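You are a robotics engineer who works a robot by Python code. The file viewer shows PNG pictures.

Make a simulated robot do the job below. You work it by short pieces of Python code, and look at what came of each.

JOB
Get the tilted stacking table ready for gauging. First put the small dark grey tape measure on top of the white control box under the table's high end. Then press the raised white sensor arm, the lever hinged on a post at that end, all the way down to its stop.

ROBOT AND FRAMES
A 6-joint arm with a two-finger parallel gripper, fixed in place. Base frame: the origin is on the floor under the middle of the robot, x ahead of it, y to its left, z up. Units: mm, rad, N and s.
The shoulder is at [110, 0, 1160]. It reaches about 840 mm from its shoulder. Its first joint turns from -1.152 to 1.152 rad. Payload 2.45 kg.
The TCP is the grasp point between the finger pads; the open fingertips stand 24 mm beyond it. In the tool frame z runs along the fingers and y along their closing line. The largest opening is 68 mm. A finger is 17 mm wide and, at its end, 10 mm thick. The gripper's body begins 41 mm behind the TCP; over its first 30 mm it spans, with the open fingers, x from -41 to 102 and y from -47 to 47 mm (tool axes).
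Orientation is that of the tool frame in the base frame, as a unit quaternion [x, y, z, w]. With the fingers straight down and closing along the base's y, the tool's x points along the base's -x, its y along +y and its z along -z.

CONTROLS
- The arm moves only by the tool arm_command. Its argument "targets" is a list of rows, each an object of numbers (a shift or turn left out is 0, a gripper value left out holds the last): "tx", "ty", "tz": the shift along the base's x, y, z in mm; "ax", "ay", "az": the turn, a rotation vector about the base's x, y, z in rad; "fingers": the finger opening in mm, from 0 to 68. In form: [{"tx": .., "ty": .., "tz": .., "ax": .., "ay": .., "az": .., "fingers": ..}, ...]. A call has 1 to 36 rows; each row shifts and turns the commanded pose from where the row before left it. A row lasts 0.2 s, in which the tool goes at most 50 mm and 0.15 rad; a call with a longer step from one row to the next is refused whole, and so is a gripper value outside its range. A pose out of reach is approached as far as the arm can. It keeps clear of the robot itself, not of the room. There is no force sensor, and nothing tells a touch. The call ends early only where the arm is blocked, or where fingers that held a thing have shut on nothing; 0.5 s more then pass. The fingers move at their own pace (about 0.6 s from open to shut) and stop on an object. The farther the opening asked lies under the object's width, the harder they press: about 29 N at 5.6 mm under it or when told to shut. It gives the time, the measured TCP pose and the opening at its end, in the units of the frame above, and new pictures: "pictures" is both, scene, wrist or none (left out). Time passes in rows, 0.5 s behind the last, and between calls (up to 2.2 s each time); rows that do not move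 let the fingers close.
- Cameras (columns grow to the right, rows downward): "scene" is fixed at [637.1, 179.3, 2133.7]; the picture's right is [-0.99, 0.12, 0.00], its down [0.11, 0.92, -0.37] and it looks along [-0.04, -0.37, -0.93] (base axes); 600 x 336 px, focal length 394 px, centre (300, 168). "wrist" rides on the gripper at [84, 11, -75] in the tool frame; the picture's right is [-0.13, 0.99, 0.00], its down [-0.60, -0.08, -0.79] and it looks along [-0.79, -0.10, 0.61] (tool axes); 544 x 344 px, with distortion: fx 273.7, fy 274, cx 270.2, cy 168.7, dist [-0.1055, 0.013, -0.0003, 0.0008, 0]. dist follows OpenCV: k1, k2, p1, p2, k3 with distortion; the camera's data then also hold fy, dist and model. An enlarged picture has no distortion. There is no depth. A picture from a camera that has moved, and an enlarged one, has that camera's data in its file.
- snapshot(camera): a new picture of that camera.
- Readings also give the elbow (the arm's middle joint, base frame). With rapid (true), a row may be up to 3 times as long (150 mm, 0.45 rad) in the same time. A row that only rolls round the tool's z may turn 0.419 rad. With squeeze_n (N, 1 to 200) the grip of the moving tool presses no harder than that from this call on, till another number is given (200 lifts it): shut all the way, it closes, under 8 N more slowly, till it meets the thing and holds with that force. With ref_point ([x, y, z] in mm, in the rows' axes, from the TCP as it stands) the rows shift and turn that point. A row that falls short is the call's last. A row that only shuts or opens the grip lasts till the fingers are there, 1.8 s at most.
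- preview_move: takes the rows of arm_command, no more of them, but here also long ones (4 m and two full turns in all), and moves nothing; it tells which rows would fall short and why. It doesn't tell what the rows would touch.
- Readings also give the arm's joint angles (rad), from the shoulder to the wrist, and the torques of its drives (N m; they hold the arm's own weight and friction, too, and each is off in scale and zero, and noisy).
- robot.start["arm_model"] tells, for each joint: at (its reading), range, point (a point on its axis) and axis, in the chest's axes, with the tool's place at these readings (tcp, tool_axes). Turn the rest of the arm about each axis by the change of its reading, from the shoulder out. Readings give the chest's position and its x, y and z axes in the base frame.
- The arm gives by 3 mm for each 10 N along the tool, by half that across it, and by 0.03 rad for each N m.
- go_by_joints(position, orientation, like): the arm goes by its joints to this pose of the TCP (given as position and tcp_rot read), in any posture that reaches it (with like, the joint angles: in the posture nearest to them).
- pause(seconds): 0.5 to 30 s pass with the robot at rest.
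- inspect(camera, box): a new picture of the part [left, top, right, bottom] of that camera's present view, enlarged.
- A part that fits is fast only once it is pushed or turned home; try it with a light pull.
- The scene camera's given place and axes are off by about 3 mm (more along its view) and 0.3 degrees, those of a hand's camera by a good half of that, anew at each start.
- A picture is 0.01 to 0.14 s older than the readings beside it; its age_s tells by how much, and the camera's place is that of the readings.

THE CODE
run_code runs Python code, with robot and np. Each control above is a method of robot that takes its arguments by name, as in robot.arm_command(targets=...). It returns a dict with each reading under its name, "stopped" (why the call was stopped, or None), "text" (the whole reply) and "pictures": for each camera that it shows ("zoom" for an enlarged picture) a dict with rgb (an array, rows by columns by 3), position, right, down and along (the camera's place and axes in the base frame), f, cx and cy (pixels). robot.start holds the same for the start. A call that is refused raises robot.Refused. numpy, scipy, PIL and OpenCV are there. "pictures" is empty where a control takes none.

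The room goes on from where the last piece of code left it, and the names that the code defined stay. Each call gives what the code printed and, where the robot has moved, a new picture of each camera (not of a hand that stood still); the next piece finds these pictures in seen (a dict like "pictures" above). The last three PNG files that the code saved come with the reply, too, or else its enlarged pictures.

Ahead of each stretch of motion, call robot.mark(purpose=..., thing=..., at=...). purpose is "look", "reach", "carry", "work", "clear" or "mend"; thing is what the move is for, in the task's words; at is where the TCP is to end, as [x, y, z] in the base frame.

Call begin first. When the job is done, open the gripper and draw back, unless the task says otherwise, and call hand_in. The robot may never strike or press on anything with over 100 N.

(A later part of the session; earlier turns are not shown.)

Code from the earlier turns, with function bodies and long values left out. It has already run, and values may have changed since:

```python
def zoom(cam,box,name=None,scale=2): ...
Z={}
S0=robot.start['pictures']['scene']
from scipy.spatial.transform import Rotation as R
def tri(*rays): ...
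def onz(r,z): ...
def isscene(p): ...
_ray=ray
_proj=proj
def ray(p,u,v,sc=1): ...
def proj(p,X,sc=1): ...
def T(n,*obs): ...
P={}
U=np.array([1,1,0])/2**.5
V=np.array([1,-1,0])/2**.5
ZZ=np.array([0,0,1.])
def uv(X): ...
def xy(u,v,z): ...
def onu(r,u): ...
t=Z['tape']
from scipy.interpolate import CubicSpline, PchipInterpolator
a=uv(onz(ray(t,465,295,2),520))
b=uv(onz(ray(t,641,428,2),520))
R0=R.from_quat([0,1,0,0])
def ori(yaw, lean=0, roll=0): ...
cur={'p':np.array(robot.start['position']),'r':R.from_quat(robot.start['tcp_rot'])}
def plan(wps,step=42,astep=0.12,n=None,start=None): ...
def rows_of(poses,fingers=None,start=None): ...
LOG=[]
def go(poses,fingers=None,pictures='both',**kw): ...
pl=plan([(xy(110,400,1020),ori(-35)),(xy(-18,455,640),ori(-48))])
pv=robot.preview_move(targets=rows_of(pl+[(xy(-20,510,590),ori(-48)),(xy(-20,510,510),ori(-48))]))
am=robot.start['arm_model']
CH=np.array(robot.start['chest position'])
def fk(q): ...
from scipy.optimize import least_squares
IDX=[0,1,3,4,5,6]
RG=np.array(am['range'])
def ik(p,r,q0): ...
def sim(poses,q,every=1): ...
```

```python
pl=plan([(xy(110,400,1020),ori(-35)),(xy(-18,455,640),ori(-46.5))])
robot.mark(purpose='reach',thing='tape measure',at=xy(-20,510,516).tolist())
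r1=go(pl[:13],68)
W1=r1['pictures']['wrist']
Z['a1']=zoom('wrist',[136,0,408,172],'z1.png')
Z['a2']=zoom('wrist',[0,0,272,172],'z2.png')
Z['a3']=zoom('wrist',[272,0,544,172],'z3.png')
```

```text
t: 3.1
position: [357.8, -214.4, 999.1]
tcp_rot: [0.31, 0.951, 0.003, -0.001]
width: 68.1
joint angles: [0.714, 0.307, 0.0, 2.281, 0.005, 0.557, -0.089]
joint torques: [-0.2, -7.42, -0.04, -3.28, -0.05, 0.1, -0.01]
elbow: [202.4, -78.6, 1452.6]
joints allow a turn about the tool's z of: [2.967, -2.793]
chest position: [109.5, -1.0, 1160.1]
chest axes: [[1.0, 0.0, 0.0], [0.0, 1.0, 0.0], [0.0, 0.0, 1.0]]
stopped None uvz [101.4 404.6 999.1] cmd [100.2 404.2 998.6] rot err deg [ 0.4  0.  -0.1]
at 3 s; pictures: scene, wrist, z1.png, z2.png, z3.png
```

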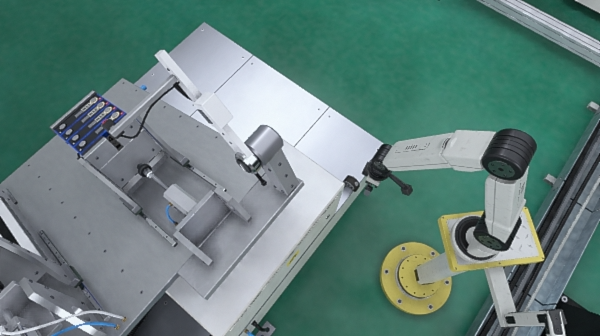

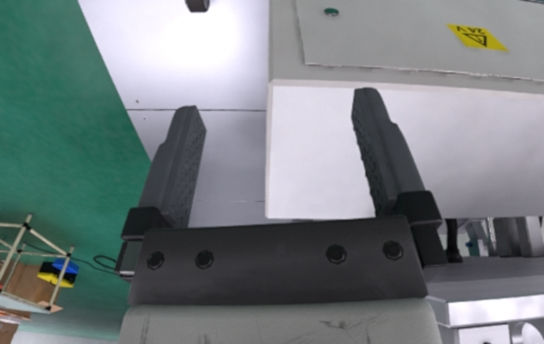

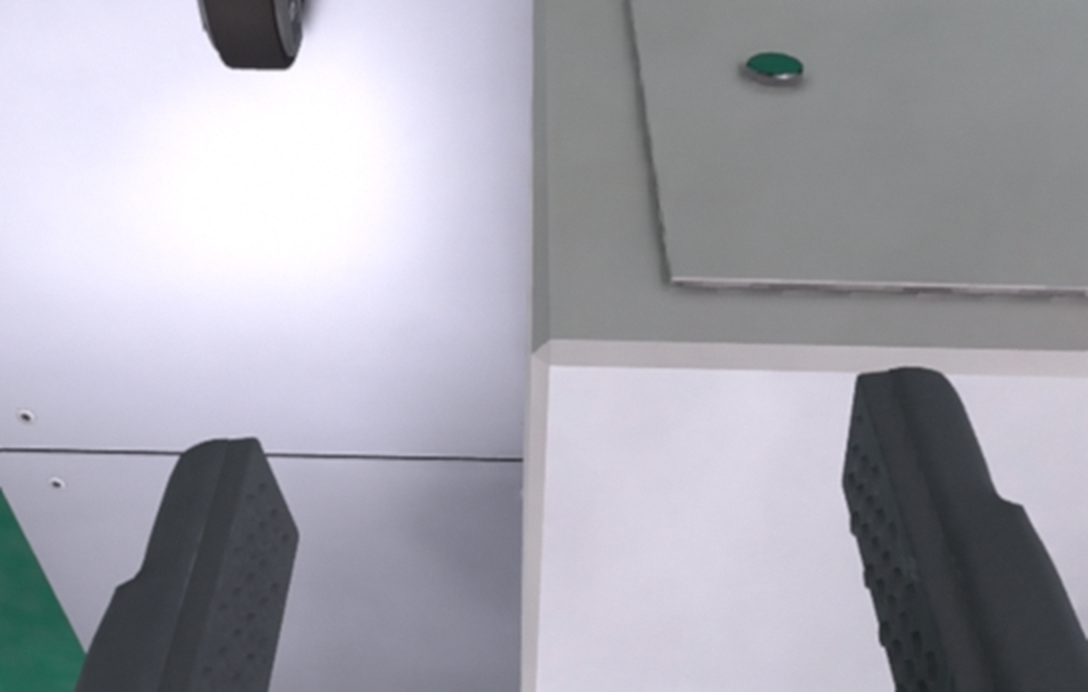

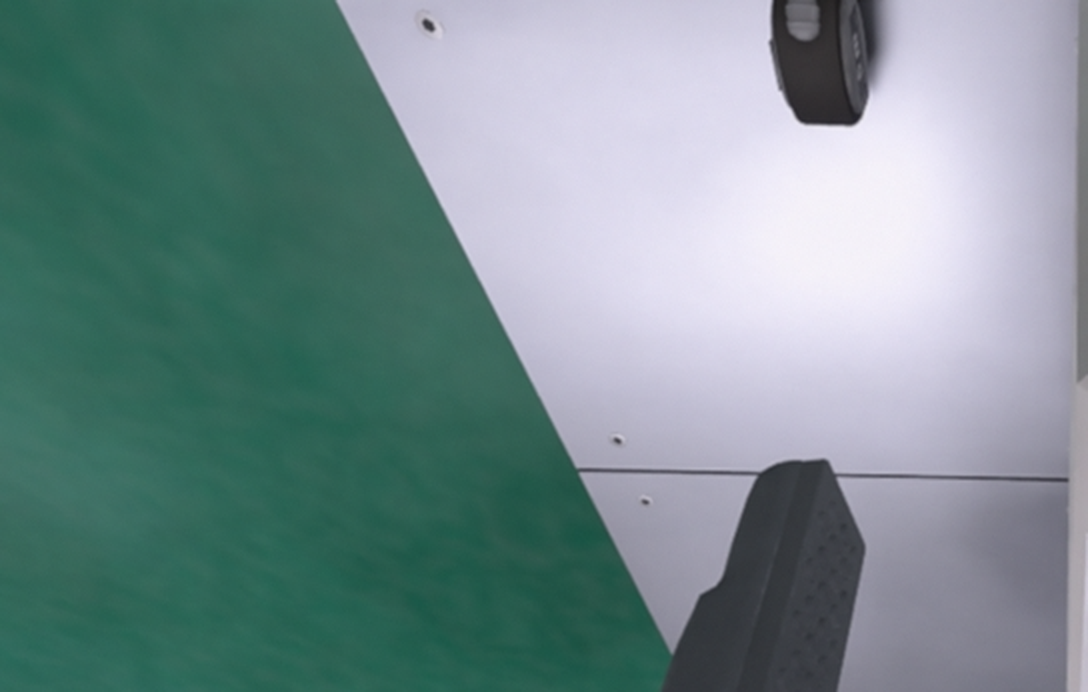

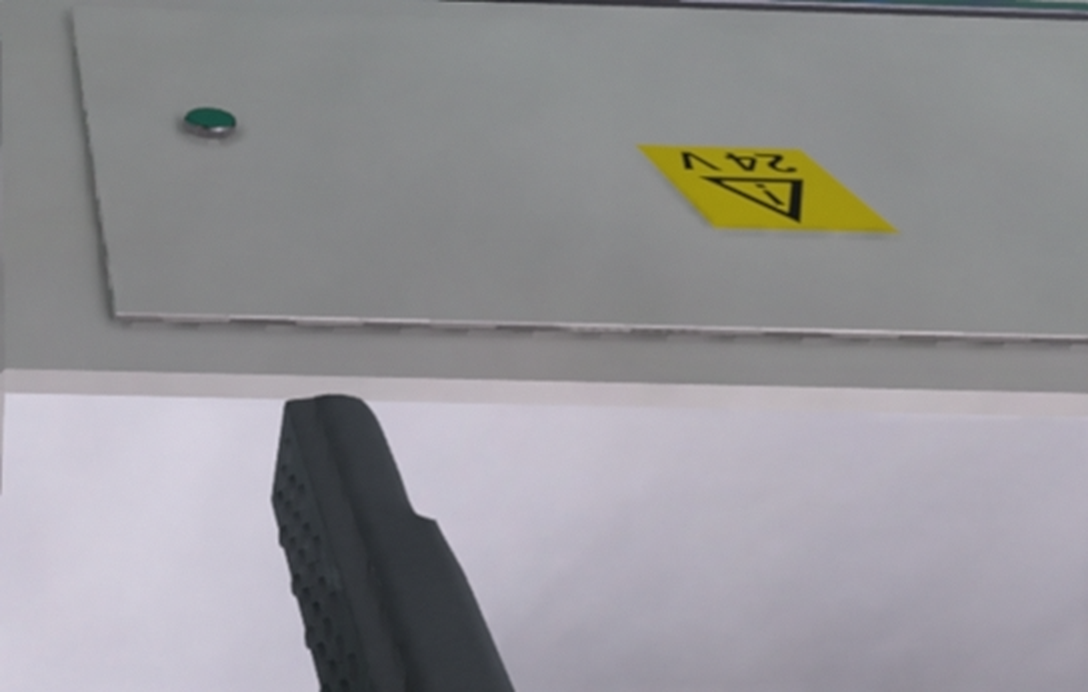

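```python
def T(n,*obs):
    X,e=tri(*[ray(Z[k],u,v,2) for k,u,v in obs]); print(n,'uvz',uv(X),e); return X
T('box corner',('a1',550,365),('tape',424,330))
T('door corner',('a1',672,280),('tape',294,603))
T('button',('a2',803,20),('tape',733,330))
T('deck screw',('a2',617,440),('s2',930,44))
Z['a4']=zoom('wrist',[230,160,400,268],'z1.png')
Z['a5']=zoom('wrist',[374,200,544,344],'z2.png')
Z['s9']=zoom('scene',[325,130,450,200],'z3.png')
```

```text
box corner uvz [110.1 495.5 819.9] [4.2, 4.2]
door corner uvz [146.4 489.4 784.7] [2.8, 2.8]
button uvz [-37.8 492.5 504.3] [5.7, 5.7]
deck screw uvz [-247.3  790.5  479.1] [7.6, 7.6]
at 3 s; pictures: z1.png, z2.png, z3.png
```

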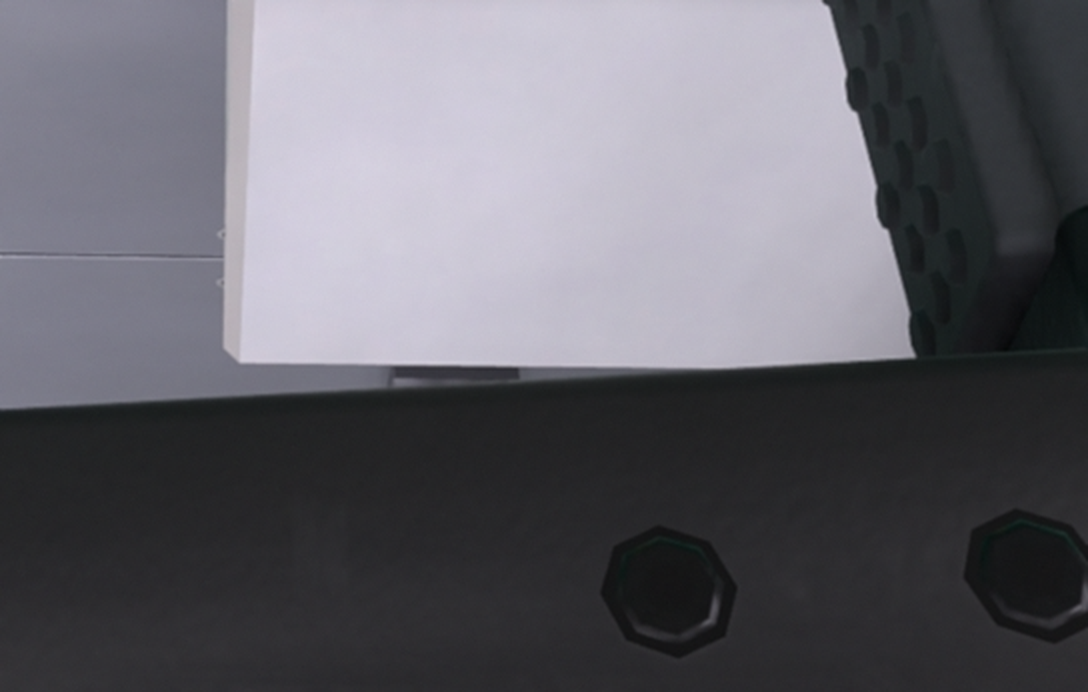

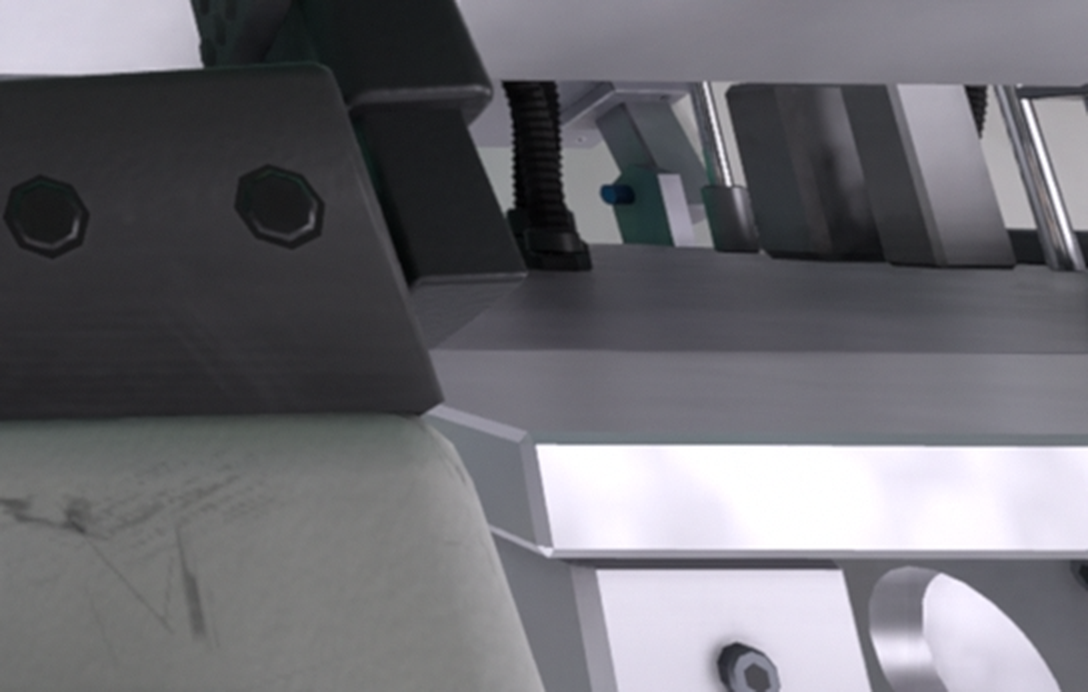

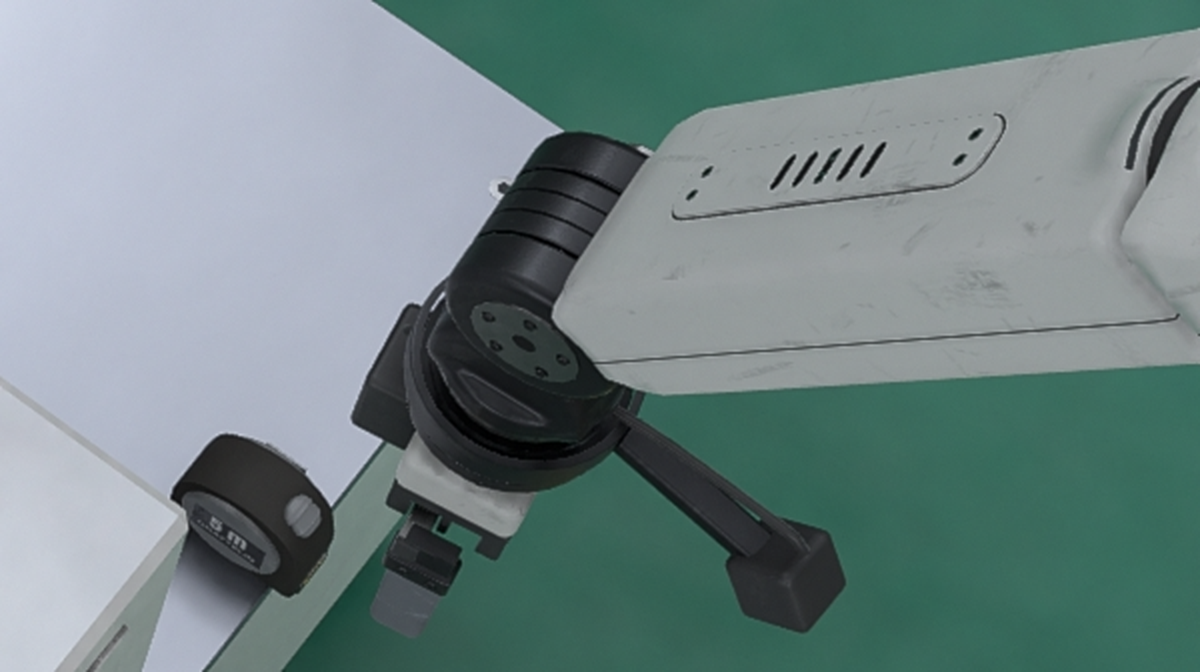

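```python
OBS={
'post1':[('w1',626,377),('s2',681,511),('a5',755,675)],
'post2':[('w1',579,475),('s2',642,440)],
'post3':[('w1',527,583),('s2',600,364),('w3',469,42)],
'd1':[('w1',62,231),('s3',888,146)],'d2':[('w1',67,276),('s3',831,107)],'d4':[('w1',404,564),('s3',279,210)],'d5':[('w1',437,439),('s3',528,398)],
'd6':[('a2',617,440),('s2',930,44),('a1',26,416)],
'doorend':[('w2',591,470),('s5',772,622)],'brass':[('w2',516,138),('s5',925,624)],
'st1':[('w2',184,82),('s4',784,329),('a3',899,233),('w1',1023,117)],
'st2':[('w1',937,48),('a3',714,227)],'st3':[('w1',946,13),('a3',636,144),('s4',843,244)],'st4':[('w1',1025,82),('a3',799,149)],
'pc1':[('w1',565,296),('s2',752,478),('a5',548,552)],'pc1l':[('w1',580,265),('s2',764,500),('a5',530,438)],
'pc2':[('w3',1044,98),('s5',516,307)],'pc2l':[('w3',1046,72),('s5',549,328)],
'b1':[('w3',349,514),('s3',772,468)],'b2':[('w3',441,523),('s3',699,541)],'b3':[('w3',284,660),('s3',657,324)],'b4':[('w3',383,660),('s3',580,399)],
'boxc':[('a1',550,365),('tape',424,330)],'boxfar':[('a4',240,362),('w1',360,240)],'doorc':[('a1',672,280),('tape',294,603)],
'button':[('a2',803,20),('tape',733,330)],
}
CAL=np.zeros(12)
def corr(p,c=None):
    c=CAL if c is None else c
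    e=c[:6] if isscene(p) else c[6:]
    B=np.array([p['right'],p['down'],p['along']],float).T
    B2=B@R.from_rotvec(np.radians(e[3:])).as_matrix()
    q=dict(p);q['position']=np.array(p['position'])+B@e[:3];q['right'],q['down'],q['along']=B2.T
    return q
def cray(p,u,v,sc=2,c=None):
    o=0.5*sc if isscene(p) else 0
    return _ray(corr(p,c),u+o,v+o,sc)
def cproj(p,X,sc=2,c=None):
    return _proj(corr(p,c),X,sc)-(0.5*sc if isscene(p) else 0)
def BA():
    global CAL,PT
    names=list(OBS)
    X0=np.array([tri(*[cray(Z[k],u,v) for k,u,v in OBS[n]])[0] for n in names])
    sig=np.array([3,3,5,.3,.3,.3,1.7,1.7,3,.17,.17,.17])
    def f(x):
        c=x[:12];X=x[12:].reshape(-1,3);out=[c/sig]
        C={k:corr(Z[k],c) for k in {o[0] for n in names for o in OBS[n]}}
        for n,Xi in zip(names,X):
            for k,u,v in OBS[n]:
                sc=isscene(Z[k])
                s=np.hypot(2,2*Z[k]['f']*(0.0003 if sc else 0.002))
                out.append((_proj(C[k],Xi,2)[0]-(1 if sc else 0)-[u,v])/s)
        dz=np.array([Xi[2] for n,Xi in zip(names,X) if n[0]=='d' and n[1].isdigit()])
        out.append((dz-dz.mean())/.5)
        out.append([(X[names.index('boxc')][2]-X[names.index('boxfar')][2])/.5])
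        return np.concatenate(out)
    s=least_squares(f,np.r_[CAL,X0.ravel()],loss='soft_l1',f_scale=2)
    CAL=s.x[:12];PT=dict(zip(names,s.x[12:].reshape(-1,3)))
    print(np.round(CAL,2).tolist(),'rms',np.sqrt(np.mean(s.fun**2)))
    for n in names: print(n,uv(PT[n]),[round(float(np.linalg.norm(cproj(Z[k],PT[n])[0]-[u,v])),1) for k,u,v in OBS[n]])
BA()
```

```text
[2.07, 0.43, -0.24, 0.32, 0.33, -0.22, -0.46, 0.02, -0.02, 0.02, -0.05, -0.01] rms 0.7292293913094274
post1 [ 288.4  568.8 1069.4] [2.3, 1.1, 0.9]
post2 [ 287.8  589.7 1118.9] [0.4, 0.3]
post3 [ 287.7  609.3 1170.3] [0.7, 0.5, 0.8]
d1 [-254.3 1274.1  484.3] [0.3, 0.2]
d2 [-254.4 1337.   484.3] [0.3, 0.2]
d4 [ 103.9 1620.8  484.3] [1.9, 0.4]
d5 [ 104.7 1337.6  484.3] [0.5, 0.2]
d6 [-253.9  787.2  484.3] [0.3, 0.4, 1.0]
doorend [708.9 481.9 801.6] [0.4, 0.1]
brass [708.8 478.7 404.8] [1.5, 0.4]
st1 [434.8 479.7 736. ] [1.8, 11.5, 4.2, 0.9]
st2 [365.  479.9 737.1] [1.6, 0.8]
st3 [363.7 479.7 671.7] [2.6, 2.7, 10.9]
st4 [436.  481.4 666.2] [1.6, 0.8]
pc1 [ 251.8  559.3 1050.3] [1.3, 1.2, 1.6]
pc1l [ 251.8  552.5 1032. ] [1.4, 0.3, 1.0]
pc2 [ 668.5  559.7 1050.7] [1.1, 0.3]
pc2l [ 668.9  554.1 1026.2] [0.6, 0.2]
b1 [ 325.7  700.5 1375. ] [0.6, 0.4]
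b2 [ 363.8  701.  1374.6] [0.2, 0.1]
b3 [ 326.2  742.3 1428.3] [0.2, 0.2]
b4 [ 364.3  742.6 1427.4] [2.1, 1.3]
boxc [105.7 488.  834.5] [0.7, 0.5]
boxfar [105.6 779.9 834.4] [1.7, 1.5]
doorc [140.8 481.8 801.9] [1.4, 1.1]
button [-32.1 481.5 548.9] [1.3, 0.8]
at 3 s; pictures: none, as the robot has not moved
```

```python
for n,p in [('deck edge',(1045,0)),('deck edge',(520,670)),('bottom back',(402,287)),('bottom front',(700,535)),('bottom front far',(797,425))]:
    print(n,uv(onz(cray(t,*p,2),484.3)))
a=uv(onz(cray(t,465,295,2),530));b=uv(onz(cray(t,641,428,2),530));print(a,b,np.degrees(np.arctan2(a[0]-b[0],a[1]-b[1])))
pl=plan([(xy(15,432,820),ori(-42)),(xy(-30,455,645),ori(-46.5))])
print(robot.preview_move(targets=rows_of(pl+[(xy(-32,503,600),ori(-46.5)),(xy(-32,503,520),ori(-46.5))]))['text'])
robot.mark(purpose='reach',thing='tape measure',at=xy(-32,503,525).tolist())
r2=go(pl,68)
Z['b1']=zoom('wrist',[180,0,380,126],'z1.png')
```

```text
deck edge [-147.4  480.2  484.3]
deck edge [ 21.4 480.2 484.3]
bottom back [-25.5 541.  484.3]
bottom front [-20.3 469.5 484.3]
bottom front far [-49.  467.9 484.3]
[-14.7 525.1 530. ] [-13.7 485.5 530. ] -1.324621914666263
every row is in reach
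t: 6.2
position: [301.5, -343.2, 644.7]
tcp_rot: [0.395, 0.919, 0.001, 0.0]
width: 68.1
joint angles: [1.065, 1.487, 0.0, 1.522, 0.017, 0.133, -0.271]
joint torques: [0.18, -11.25, 0.0, -1.63, -0.04, 0.05, 0.0]
elbow: [263.7, -280.3, 1156.5]
joints allow a turn about the tool's z of: [3.316, -2.793]
chest position: [109.5, -1.0, 1160.1]
chest axes: [[1.0, 0.0, 0.0], [0.0, 1.0, 0.0], [0.0, 0.0, 1.0]]
stopped None uvz [-29.5 455.9 644.7] cmd [-30. 455. 645.] rot err deg [ 0.1 -0.  -0. ]
at 6 s; pictures: scene, wrist, z1.png
```

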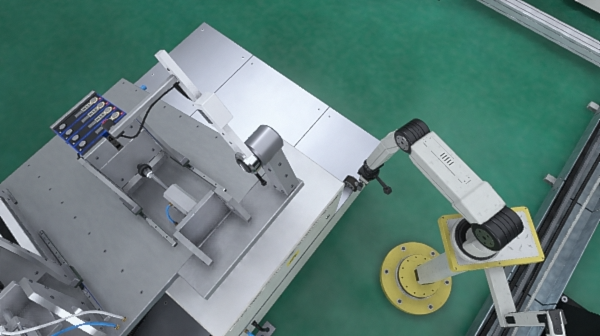

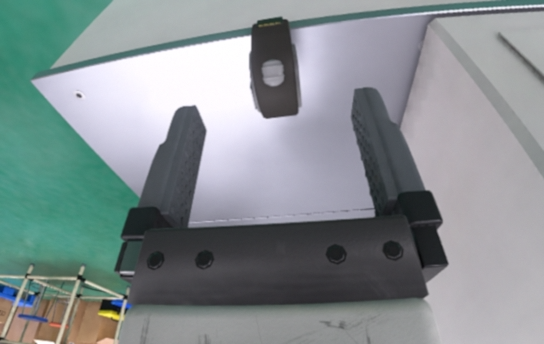

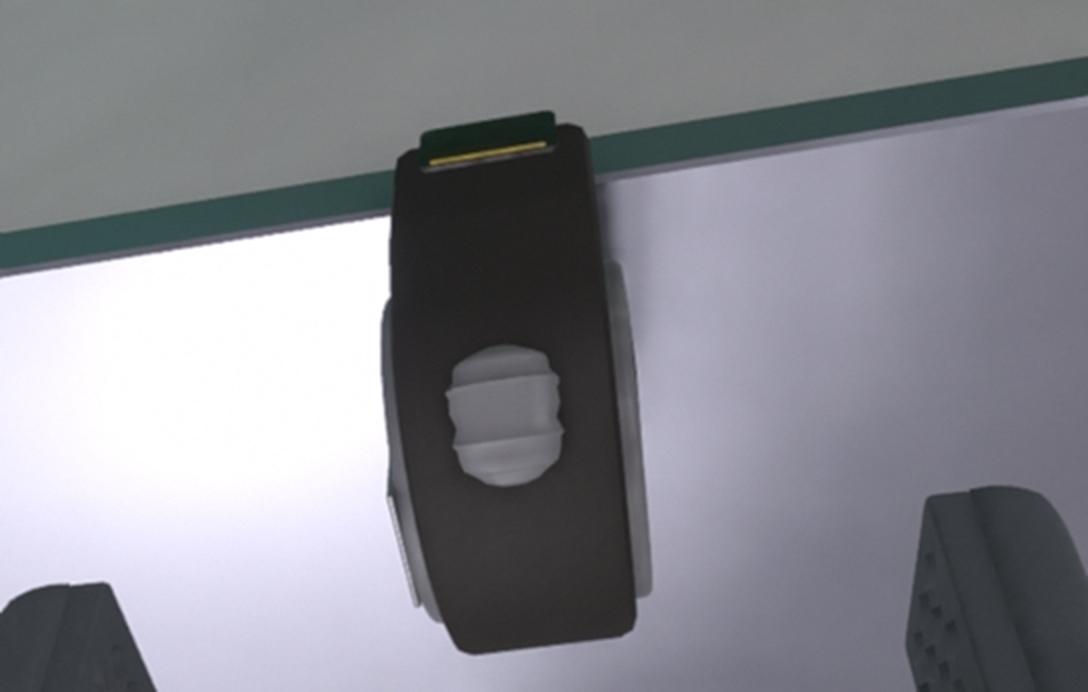

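```python
OBS['button'].append(('b1',505,415))
Z['W2']=r2['pictures']['wrist'];Z['S0']=S0
OBS['d7']=[('a2',429,24),('W2',79.5*2+.5,95*2+.5),('S0',1132*2/3,448*2/3)]
BA()
b=Z['b1']
for n,p,z in [('fl',(398,155),485),('fr',(584,124),485),('top l',(455,645),553),('top r',(635,628),553),('edge',(0,277),484.5),('edge',(1088,103),484.5),('disc r',(651,590),545),('clip',(415,605),545)]:
    print(n,uv(onz(cray(b,*p),z)))
print('label centre',uv(onu(cray(t,552,371),-13)))
o,d=cray(b,545,645);print(uv(o),uv(d*100))
o,d=cray(Z['a2'],828,124);print(uv(o),uv(d*100))
```

```text
[2.4, 0.64, -0.6, 0.35, 0.29, -0.23, -0.67, 0.09, 0.29, -0.01, -0.05, -0.02] rms 0.7133256205502561
post1 [ 288.6  569.5 1069.4] [2.3, 1.1, 0.9]
post2 [ 287.9  590.3 1118.7] [0.3, 0.2]
post3 [ 287.8  610.  1170.2] [0.7, 0.5, 0.8]
d1 [-255.  1276.9  482.6] [0.3, 0.2]
d2 [-255.  1340.   482.6] [0.4, 0.2]
d4 [ 103.9 1624.2  482.6] [2.0, 0.4]
d5 [ 104.7 1340.4  482.6] [0.5, 0.2]
d6 [-254.9  789.2  482.6] [0.6, 0.4, 0.8]
doorend [709.2 482.5 801.4] [0.4, 0.1]
brass [709.2 479.6 404.4] [1.3, 0.3]
st1 [435.1 480.4 735.4] [1.8, 11.2, 3.9, 0.8]
st2 [365.3 480.6 736.4] [1.4, 0.7]
st3 [364.  480.4 670.9] [2.5, 2.8, 11.3]
st4 [436.4 482.2 665.4] [1.8, 0.9]
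pc1 [ 251.9  560.  1050.2] [1.5, 1.2, 1.7]
pc1l [ 251.9  553.1 1031.9] [1.3, 0.4, 0.9]
pc2 [ 668.8  560.2 1050.7] [1.0, 0.3]
pc2l [ 669.2  554.6 1026.1] [0.6, 0.2]
b1 [ 325.8  701.  1375. ] [0.6, 0.4]
b2 [ 363.9  701.5 1374.6] [0.3, 0.2]
b3 [ 326.3  742.8 1428.4] [0.2, 0.1]
b4 [ 364.4  743.2 1427.5] [2.1, 1.2]
boxc [105.5 489.  833.7] [0.6, 0.4]
boxfar [105.5 781.5 833.7] [1.9, 1.8]
doorc [140.7 482.8 801. ] [1.8, 1.4]
button [-33.8 483.2 544.4] [1.4, 1.2, 0.4]
d7 [-253.7  510.4  482.6] [1.5, 1.4, 0.6]
fl [-49.2 471.7 485. ]
fr [-18.9 471.7 485. ]
top l [-46.9 516.8 553. ]
top r [-18.6 517.7 553. ]
edge [-122.1  481.1  484.5]
edge [ 60.3 481.3 484.5]
disc r [-15.5 517.3 545. ]
clip [-53.1 514.4 545. ]
label centre [-13.  505.7 528.5]
[-18.3 370.6 719.5] [ -6.5  66.4 -74.5]
[  97.6  319.4 1074.1] [-22.   36.1 -90.6]
at 6 s; pictures: none, as the robot has not moved
```

```python
G=xy(-34,505.5,524)
pl=plan([(xy(-33.5,500,590),ori(-46.3)),(G,ori(-46.3))],step=32)
print(len(pl),robot.preview_move(targets=rows_of(pl))['text'])
robot.mark(purpose='reach',thing='tape measure',at=G.tolist())
r3=go(pl+[pl[-1],pl[-1]],[68]*(len(pl)+1)+[0])
Z['c1']=zoom('wrist',[130,40,430,230],'z1.png')
Z['c2']=zoom('scene',[326,165,386,199],'z2.png')
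```

```text
8 every row is in reach
t: 9.2
position: [334.1, -381.5, 522.9]
tcp_rot: [0.394, 0.919, 0.0, 0.0]
width: 32.1
joint angles: [1.04, 1.997, 0.0, 0.73, 0.0, 0.415, -0.23]
joint torques: [0.36, -10.96, -0.03, -3.48, 0.08, 0.18, -0.08]
elbow: [249.7, -238.1, 1002.3]
joints allow a turn about the tool's z of: [3.142, -2.793]
chest position: [109.5, -1.0, 1160.1]
chest axes: [[1.0, 0.0, 0.0], [0.0, 1.0, 0.0], [0.0, 0.0, 1.0]]
stopped None uvz [-33.5 506.  522.9] cmd [-34.  505.5 524. ] rot err deg [-0.  -0.  -0.1]
at 9 s; pictures: scene, wrist, z1.png, z2.png
```

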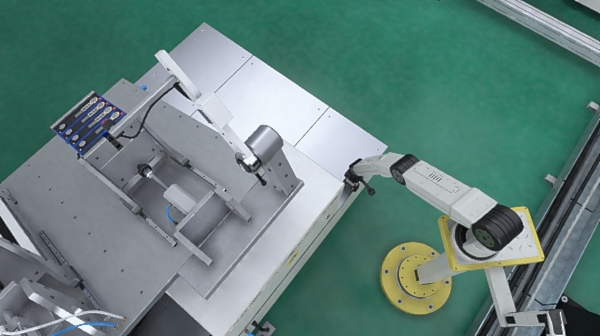

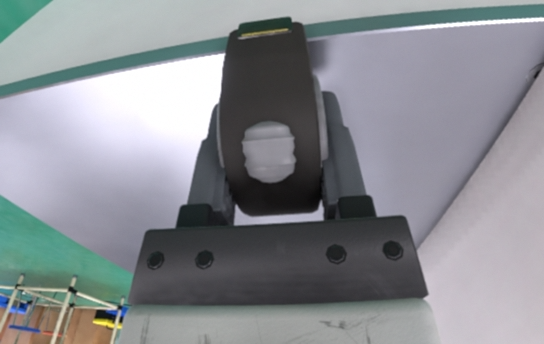

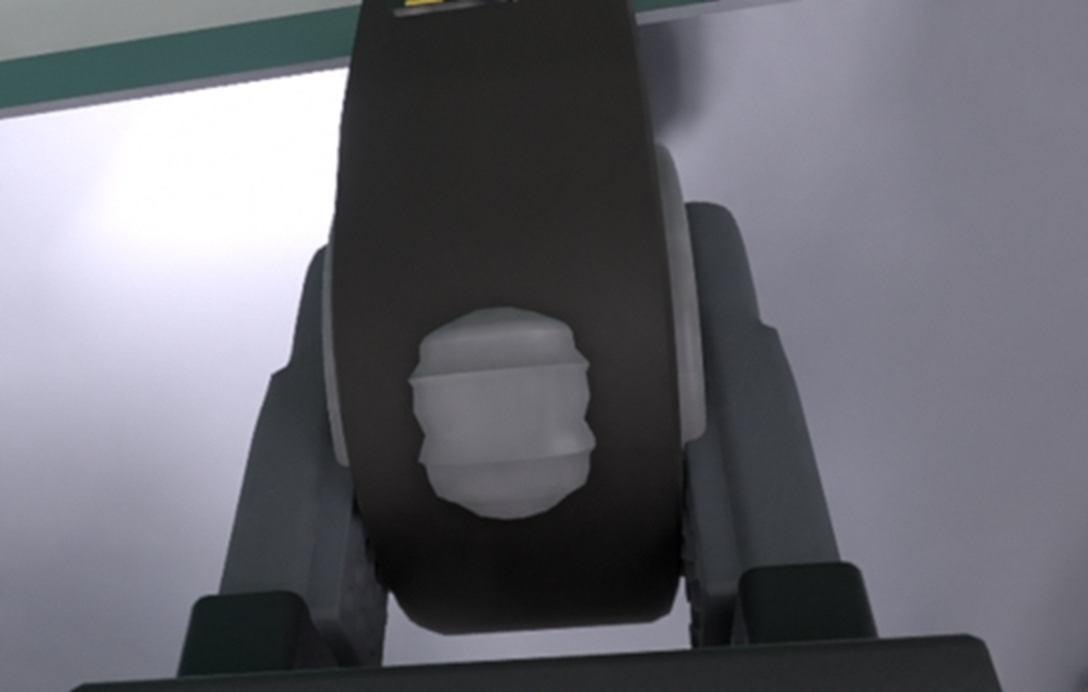

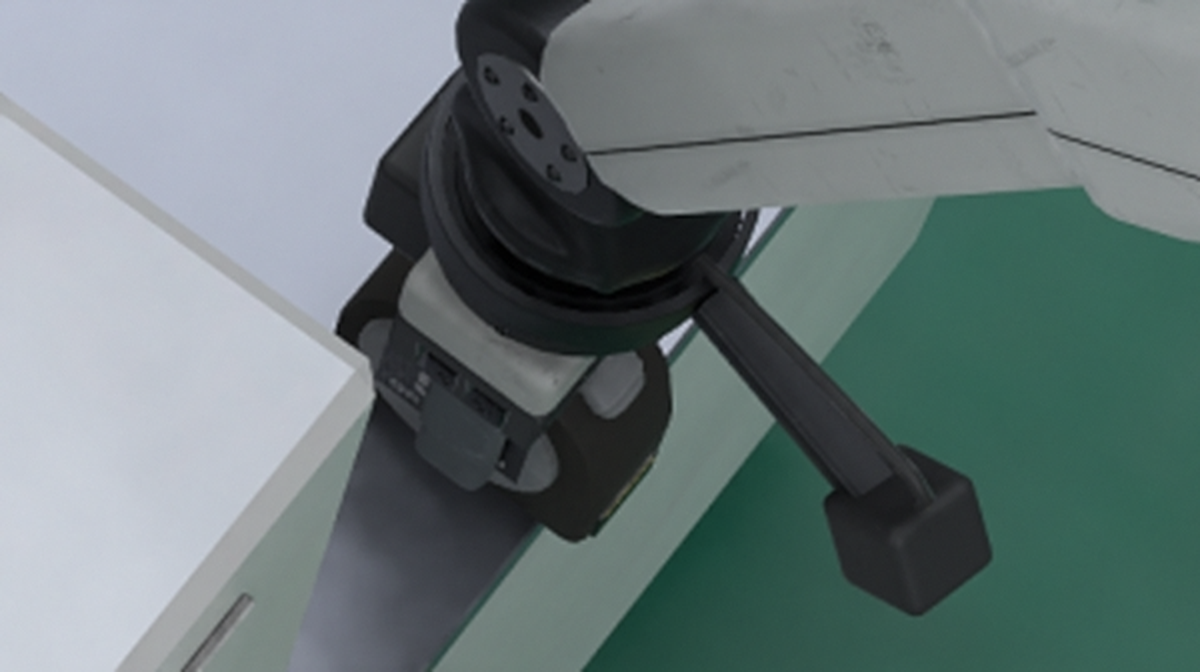

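```python
for z in (480,483,486):
    print(z,uv(onz(cray(Z['c1'],345,69),z)),uv(onz(cray(Z['b1'],388,216),z)))
o=ori(-46.3)
PL=xy(168,565,876)
pl=plan([(xy(-34,505.5,600),o),(xy(-15,515,820),o),(xy(30,530,905),o),(xy(105,552,932),o),(xy(160,564,914),o),(PL,o)],step=38)
# finish with a slow, upright set-down
pl=plan([(xy(-34,505.5,600),o),(xy(-15,515,820),o),(xy(30,530,905),o),(xy(105,552,932),o),(xy(155,563,916),o),(xy(168,565,886),o)],step=38)+[(xy(168,565,880),o),(PL,o)]
print(len(pl),robot.preview_move(targets=rows_of(pl))['text'])
q=sim(pl,r3['joint angles'],2)
robot.mark(purpose='carry',thing='tape measure',at=PL.tolist())
r4=go(pl)
Z['d1']=zoom('wrist',[130,0,430,190],'z1.png')
Z['d2']=zoom('scene',[280,130,380,200],'z2.png')
```

```text
480 [-53.6 484.4 480. ] [-53.7 483.5 480. ]
483 [-52.8 482.8 483. ] [-53.2 482.1 483. ]
486 [-52.  481.2 486. ] [-52.8 480.7 486. ]
20 every row is in reach
0 tcp [-34.  505.5 533.5] q [1.04, 1.95, 0.0, 0.8, -0.0, 0.39, -0.23] e 0.0 elb [   5.5  353.1 1016.8] wr [-34.  505.5 710.5]
2 tcp [-34.  505.5 580.8] q [1.04, 1.75, 0.0, 1.07, -0.0, 0.32, -0.23] e 0.0 elb [  -0.1  374.8 1074.7] wr [-34.  505.5 757.8]
4 tcp [-32.6 506.2 656.5] q [1.04, 1.5, 0.0, 1.36, -0.0, 0.28, -0.23] e 0.0 elb [  -2.   386.3 1154.9] wr [-32.7 506.2 833.5]
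6 tcp [-27.  509.2 731.9] q [1.02, 1.27, 0.0, 1.56, -0.0, 0.31, -0.21] e 0.0 elb [   4.   380.5 1226.9] wr [-27.  509.2 908.9]
8 tcp [-17.2 514.  806.9] q [1.0, 1.06, 0.0, 1.7, -0.0, 0.39, -0.19] e 0.0 elb [  15.7  361.6 1291. ] wr [-17.2 514.  983.9]
10 tcp [  7.2 522.7 877.4] q [0.94, 0.87, 0.0, 1.77, -0.0, 0.5, -0.13] e 0.0 elb [  36.4  335.8 1342.3] wr [   7.1  522.7 1054.4]
12 tcp [ 63.  540.2 922.8] q [0.82, 0.78, 0.0, 1.76, -0.0, 0.61, -0.01] e 0.0 elb [  69.5  321.  1365.4] wr [  63.   540.2 1099.8]
14 tcp [134.5 558.9 926.5] q [0.67, 0.82, 0.0, 1.66, -0.0, 0.66, 0.14] e 0.0 elb [ 106.6  326.7 1356.4] wr [ 134.5  558.9 1103.5]
16 tcp [165.9 564.8 895.2] q [0.6, 0.91, 0.0, 1.59, -0.0, 0.64, 0.2] e 0.0 elb [ 125.   341.7 1331.5] wr [ 165.9  564.8 1072.2]
18 tcp [168. 565. 880.] q [0.6, 0.95, 0.0, 1.58, -0.0, 0.61, 0.21] e 0.0 elb [ 127.3  347.8 1321.2] wr [ 168.  565. 1057.]
19 tcp [168. 565. 876.] q [0.6, 0.96, 0.0, 1.57, -0.0, 0.61, 0.21] e 0.0 elb [ 127.6  349.3 1318.5] wr [ 168.  565. 1053.]
t: 13.6
position: [520.1, -280.3, 875.8]
tcp_rot: [0.395, 0.919, 0.001, 0.0]
width: 32.1
joint angles: [0.6, 0.96, 0.0, 1.573, 0.002, 0.607, 0.208]
joint torques: [-0.06, -12.94, -0.06, -4.57, 0.02, 0.16, 0.0]
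elbow: [338.3, -155.5, 1318.8]
joints allow a turn about the tool's z of: [2.793, -3.142]
chest position: [109.5, -1.0, 1160.1]
chest axes: [[1.0, 0.0, 0.0], [0.0, 1.0, 0.0], [0.0, 0.0, 1.0]]
stopped None uvz [169.6 566.  875.8] cmd [168. 565. 876.] rot err deg [ 0.1 -0.  -0.2]
at 14 s; pictures: scene, wrist, z1.png, z2.png
```

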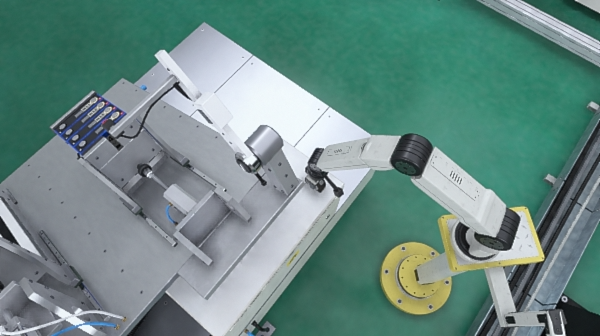

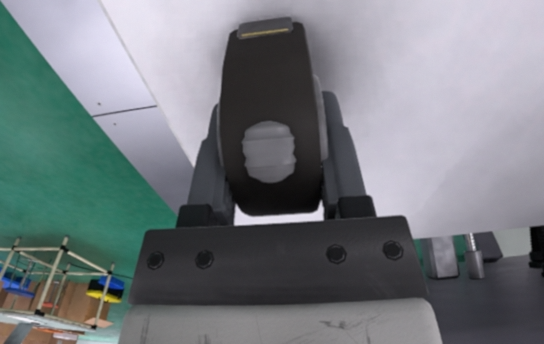

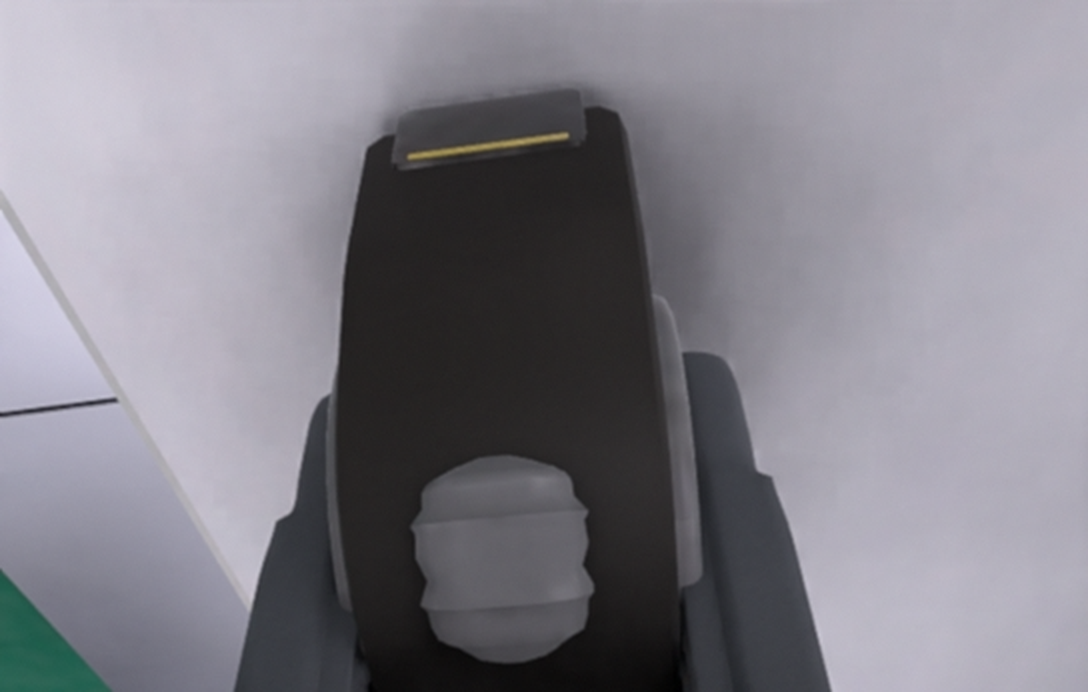

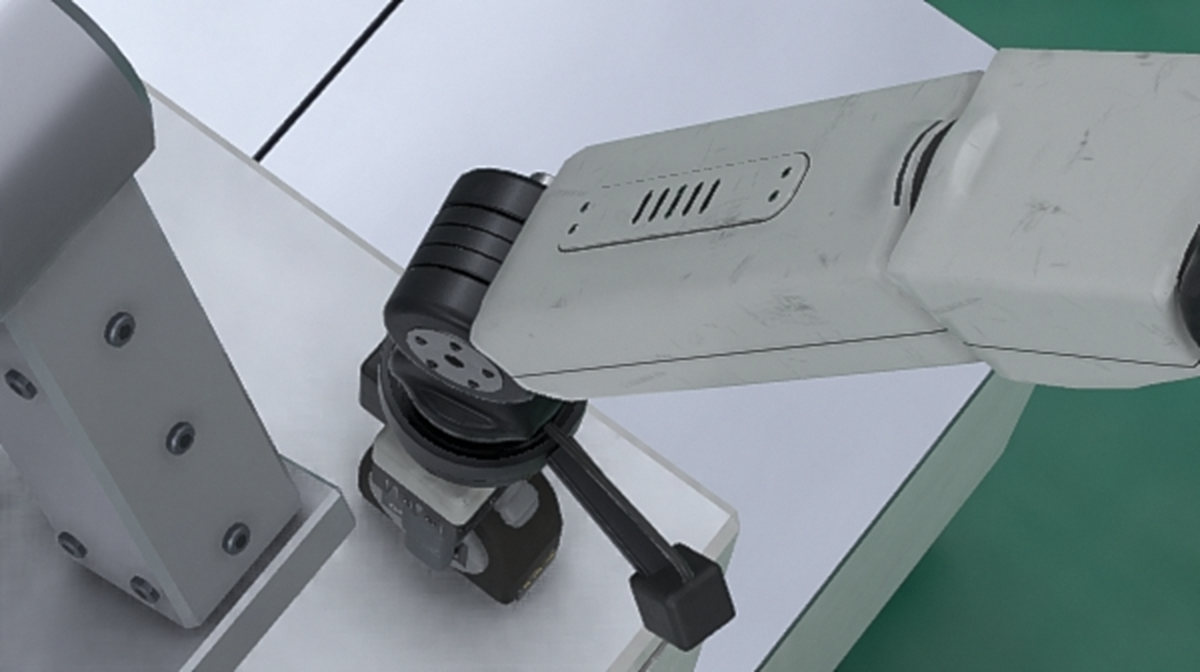

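```python
for p in [(8,192),(120,385),(247,598)]:
    print('side',uv(onu(cray(Z['d1'],*p),105.5)))
Z['d3']=zoom('wrist',[400,190,544,280],'z1.png')
print('lever')
for n,k,p,u in [('tip top +','s3',(326,63),354),('tip top -','s3',(353,63),336),('tip bot +','s3',(292,95),354),('root top+','s6',(514,246),354),('root top-','s6',(562,201),336),('cap','s6',(440,365),372),('cap','s6',(440,365),367),('bolt base','s6',(722,585),345),('screw1','s3',(757,628),354),('screw2','s3',(711,574),354),('screw3','s3',(375,180),354),('bar root','s3',(412,230),354)]:
    print(n,uv(onu(cray(Z[k],*p,2),u)))
Z['l1']=zoom('scene',[145,42,205,82],'z2.png')
Z['l2']=zoom('scene',[185,85,265,150],'z3.png')
```

```text
side [105.5 534.5 830.7]
side [105.5 566.  831.7]
side [105.5 620.4 832.5]
lever
tip top + [ 354.   832.7 1522.1]
tip top - [ 336.   854.4 1487.8]
tip bot + [ 354.   869.3 1477.5]
root top+ [ 354.   646.8 1274.6]
root top- [ 336.   654.4 1252.1]
cap [ 372.   653.6 1243.2]
cap [ 367.   661.7 1221.4]
bolt base [ 345.   621.7 1123.1]
screw1 [ 354.   700.9 1289. ]
screw2 [ 354.   719.7 1312. ]
screw3 [ 354.   839.1 1456.9]
bar root [ 354.   829.7 1436.6]
at 14 s; pictures: z1.png, z2.png, z3.png
```

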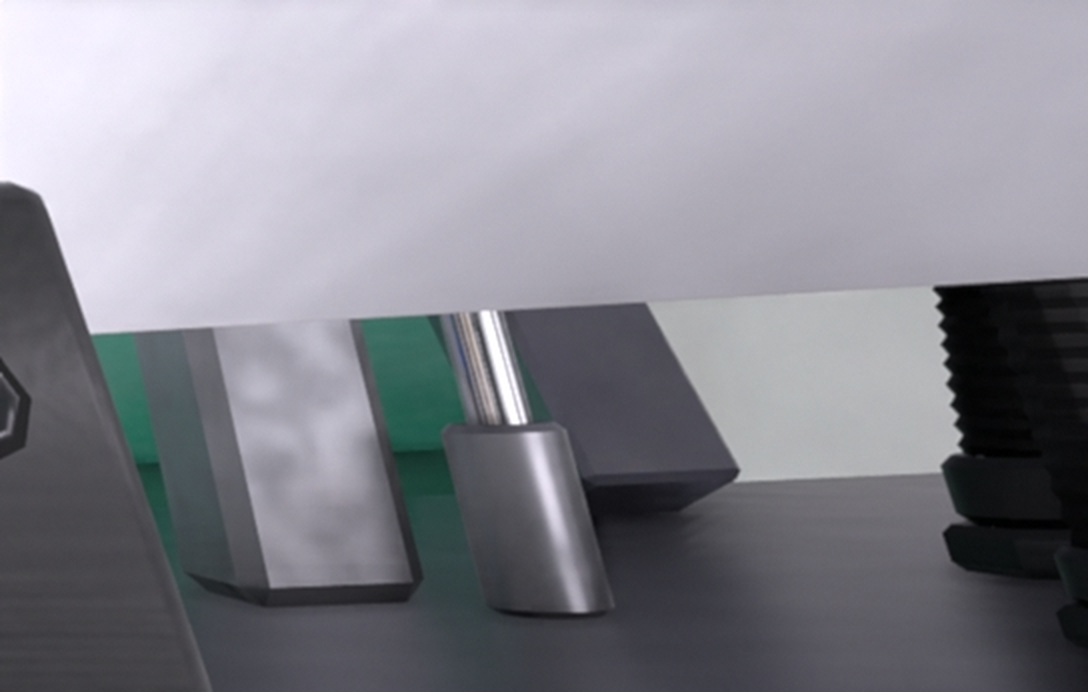

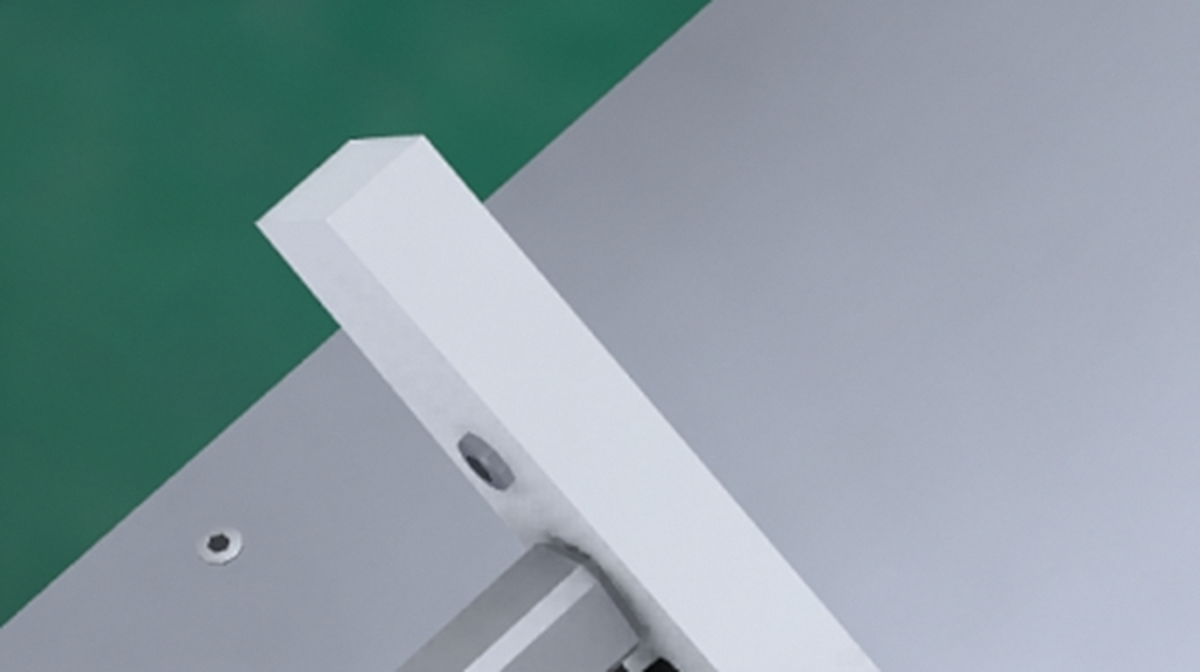

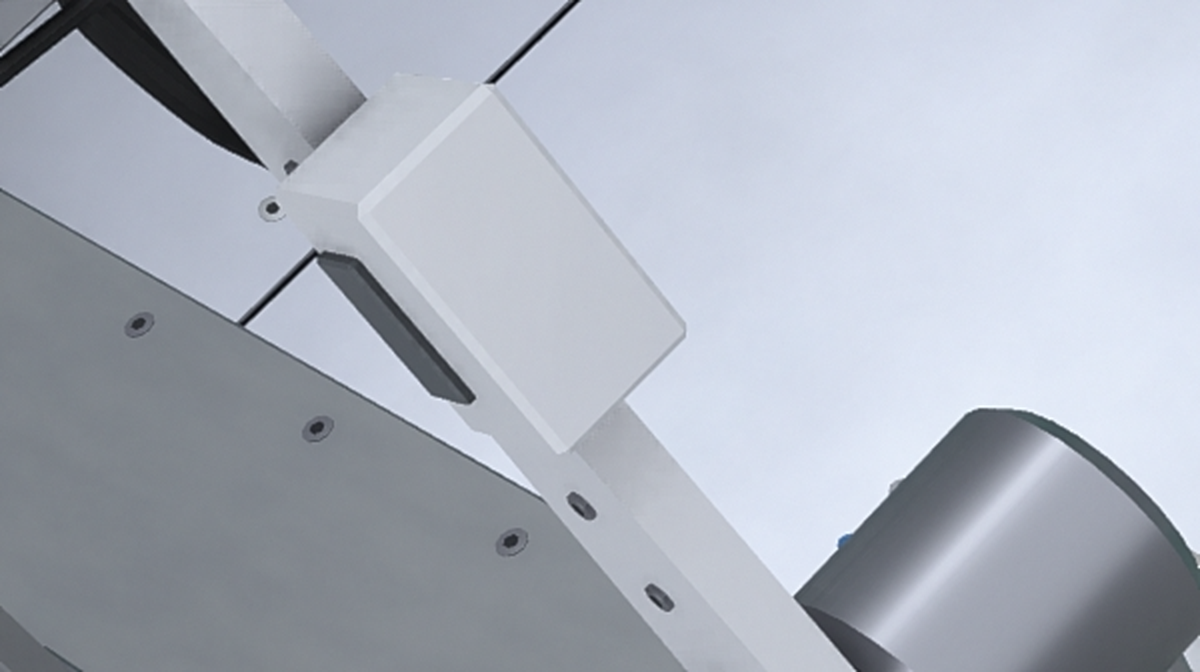

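```python
def onv(r,v):
    o,d=r; return o+d*(v-o@V)/(d@V)
for p in [(100,333),(930,287)]: print('back',uv(onv(cray(Z['d3'],*p),781.5)))
def l2d(k,u,v):
    o,d=cray(Z[k],u,v);o=uv(o)[1:];d=uv(d)[1:];return o,d/np.linalg.norm(d)
tl=[l2d('w3',365,82),l2d('w3',505,125),l2d('w3',297,230),l2d('w3',455,266),l2d('s2',470,102),l2d('s2',360,216),l2d('s2',623,240),l2d('s2',503,372)]
def cr(a,b): return a[0]*b[1]-a[1]*b[0]
s=least_squares(lambda x:[abs(cr(x[:2]-o,d))-x[2] for o,d in tl],[660,1225,45]);print(s.x,s.fun)
H=s.x[:2]
bl=(uv(PT['b1'])+uv(PT['b2']))/2;bu=(uv(PT['b3'])+uv(PT['b4']))/2
e=(bu-bl)[1:];e/=np.linalg.norm(e);th0=np.arctan2(e[1],e[0]);n=np.array([-e[1],e[0]])
print('angle',np.degrees(th0),'block',[( (b[1:]-H)@e,(b[1:]-H)@n) for b in (bl,bu)],bl[0],bu[0])
def lev(X):
    x=uv(X);return np.array([x[0],(x[1:]-H)@e,(x[1:]-H)@n])
for nme,k,p,u in [('blk bot up','l2',(280,186),364.4),('blk bot low','l2',(478,432),364),('blk bot low w-','w3',(362,467),326),('blk bot low w+','w3',(447,477),364)]:
    print(nme,lev(onu(cray(Z[k],*p),u)))
def onn(r,h):
    o,d=r;N=V*n[0]+ZZ*n[1];return o+d*(h+H@n-o@N)/(d@N)
for h in (8,12,16):
    print(h,[lev(onn(cray(Z[k],*p),h)) for k,p in [('l1',(326,220)),('l1',(424,135)),('s6',(514,246)),('s6',(562,201)),('w3',(384,466)),('w3',(420,472))]])
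for p in [(14,560),(55,602)]: print('bar end',lev(onn(cray(Z['s3'],*p),8)))
print('sensor',lev(onu(cray(Z['s7'],510,235),490)))
print('bolt', T('boltbase',('w1',675,455),('s6',722,590)))
for p in [(675,455),(620,565),(572,680)]: print(uv(onu(cray(Z['w1'],*p),345)))
```

```text
back [295.7 781.5 834.9]
back [427.2 781.5 835.5]
[ 660.4 1226.    39. ] [-1.6  1.1  0.7 -1.2 -0.1  0.6  0.5  0. ]
angle 51.850335690844375 block [(np.float64(142.28054939916873), np.float64(59.827153398677616)), (np.float64(209.8200445211406), np.float64(59.82715339867761))] 344.8731752648225 345.37028197138375
blk bot up [364.4 212.3  25.9]
blk bot low [364.  139.5  17.6]
blk bot low w- [326.  154.1  -4.6]
blk bot low w+ [364.  143.2  15.2]
8 [array([351.4, 326.1,   8. ]), array([335.4, 326.1,   8. ]), array([344.7,  10. ,   8. ]), array([332.2,   9. ,   8. ]), array([334.5, 145.6,   8. ]), array([351.6, 146.2,   8. ])]
12 [array([352.5, 327. ,  12. ]), array([336.5, 326.9,  12. ]), array([345.9,  12.4,  12. ]), array([333.3,  11.4,  12. ]), array([334.2, 143.5,  12. ]), array([351.2, 144.1,  12. ])]
16 [array([353.6, 327.9,  16. ]), array([337.7, 327.8,  16. ]), array([347. ,  14.8,  16. ]), array([334.5,  13.8,  16. ]), array([333.9, 141.4,  16. ]), array([350.7, 142. ,  16. ])]
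bar end [525.8 280.9   8. ]
bar end [526.7 262.8   8. ]
sensor [ 490.   197.  -407.9]
boltbase uvz [ 327.6  658.5 1008.6] [2.6, 2.6]
bolt [ 697.3 -234.  1008.6]
[ 345.  1009.   655.9]
[ 345.  1161.1  701.8]
[ 345.  1149.7  873.5]
at 14 s; pictures: none, as the robot has not moved
```

```python
o=ori(-46.3)
robot.mark(purpose='carry',thing='tape measure',at=xy(168,565,872.5).tolist())
r5=go([(xy(168,565,874),o),(xy(168,565,872.5),o)],pictures='none')
robot.mark(purpose='clear',thing='tape measure',at=xy(168,565,960).tolist())
p0=(xy(168,565,872.5),o)
r6=go([p0]+[(xy(168,565,z),o) for z in (880,898,922,945,960)],58)
Z['e1']=zoom('scene',[295,160,355,194],'z1.png')
```

```text
t: 14.2
position: [520.3, -280.2, 875.7]
tcp_rot: [0.395, 0.919, -0.002, 0.0]
width: 32.1
joint angles: [0.599, 0.962, 0.0, 1.571, -0.003, 0.609, 0.215]
joint torques: [0.24, -8.93, -0.08, -3.94, -0.06, -0.42, 0.0]
elbow: [338.3, -155.5, 1318.8]
joints allow a turn about the tool's z of: [2.793, -3.142]
chest position: [109.4, -0.9, 1160.1]
chest axes: [[1.0, 0.0, 0.0001], [0.0, 1.0, -0.0001], [-0.0001, 0.0001, 1.0]]
stopped None uvz [169.8 566.  875.7] cmd [168.  565.  872.5] rot err deg [-0.2  0.1 -0.2]
t: 16.1
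position: [518.9, -278.5, 961.1]
tcp_rot: [0.395, 0.919, -0.003, 0.001]
width: 58.2
joint angles: [0.6, 0.764, 0.0, 1.627, -0.003, 0.75, 0.215]
joint torques: [0.22, -11.24, -0.04, -4.2, 0.04, 0.13, -0.03]
elbow: [304.3, -136.3, 1369.4]
joints allow a turn about the tool's z of: [2.793, -3.142]
chest position: [109.5, -1.0, 1160.1]
chest axes: [[1.0, 0.0, 0.0], [0.0, 1.0, 0.0], [0.0, 0.0, 1.0]]
stopped None uvz [170.  563.8 961.1] cmd [168. 565. 960.] rot err deg [-0.4  0.  -0.2]
at 16 s; pictures: scene, wrist, z1.png
```

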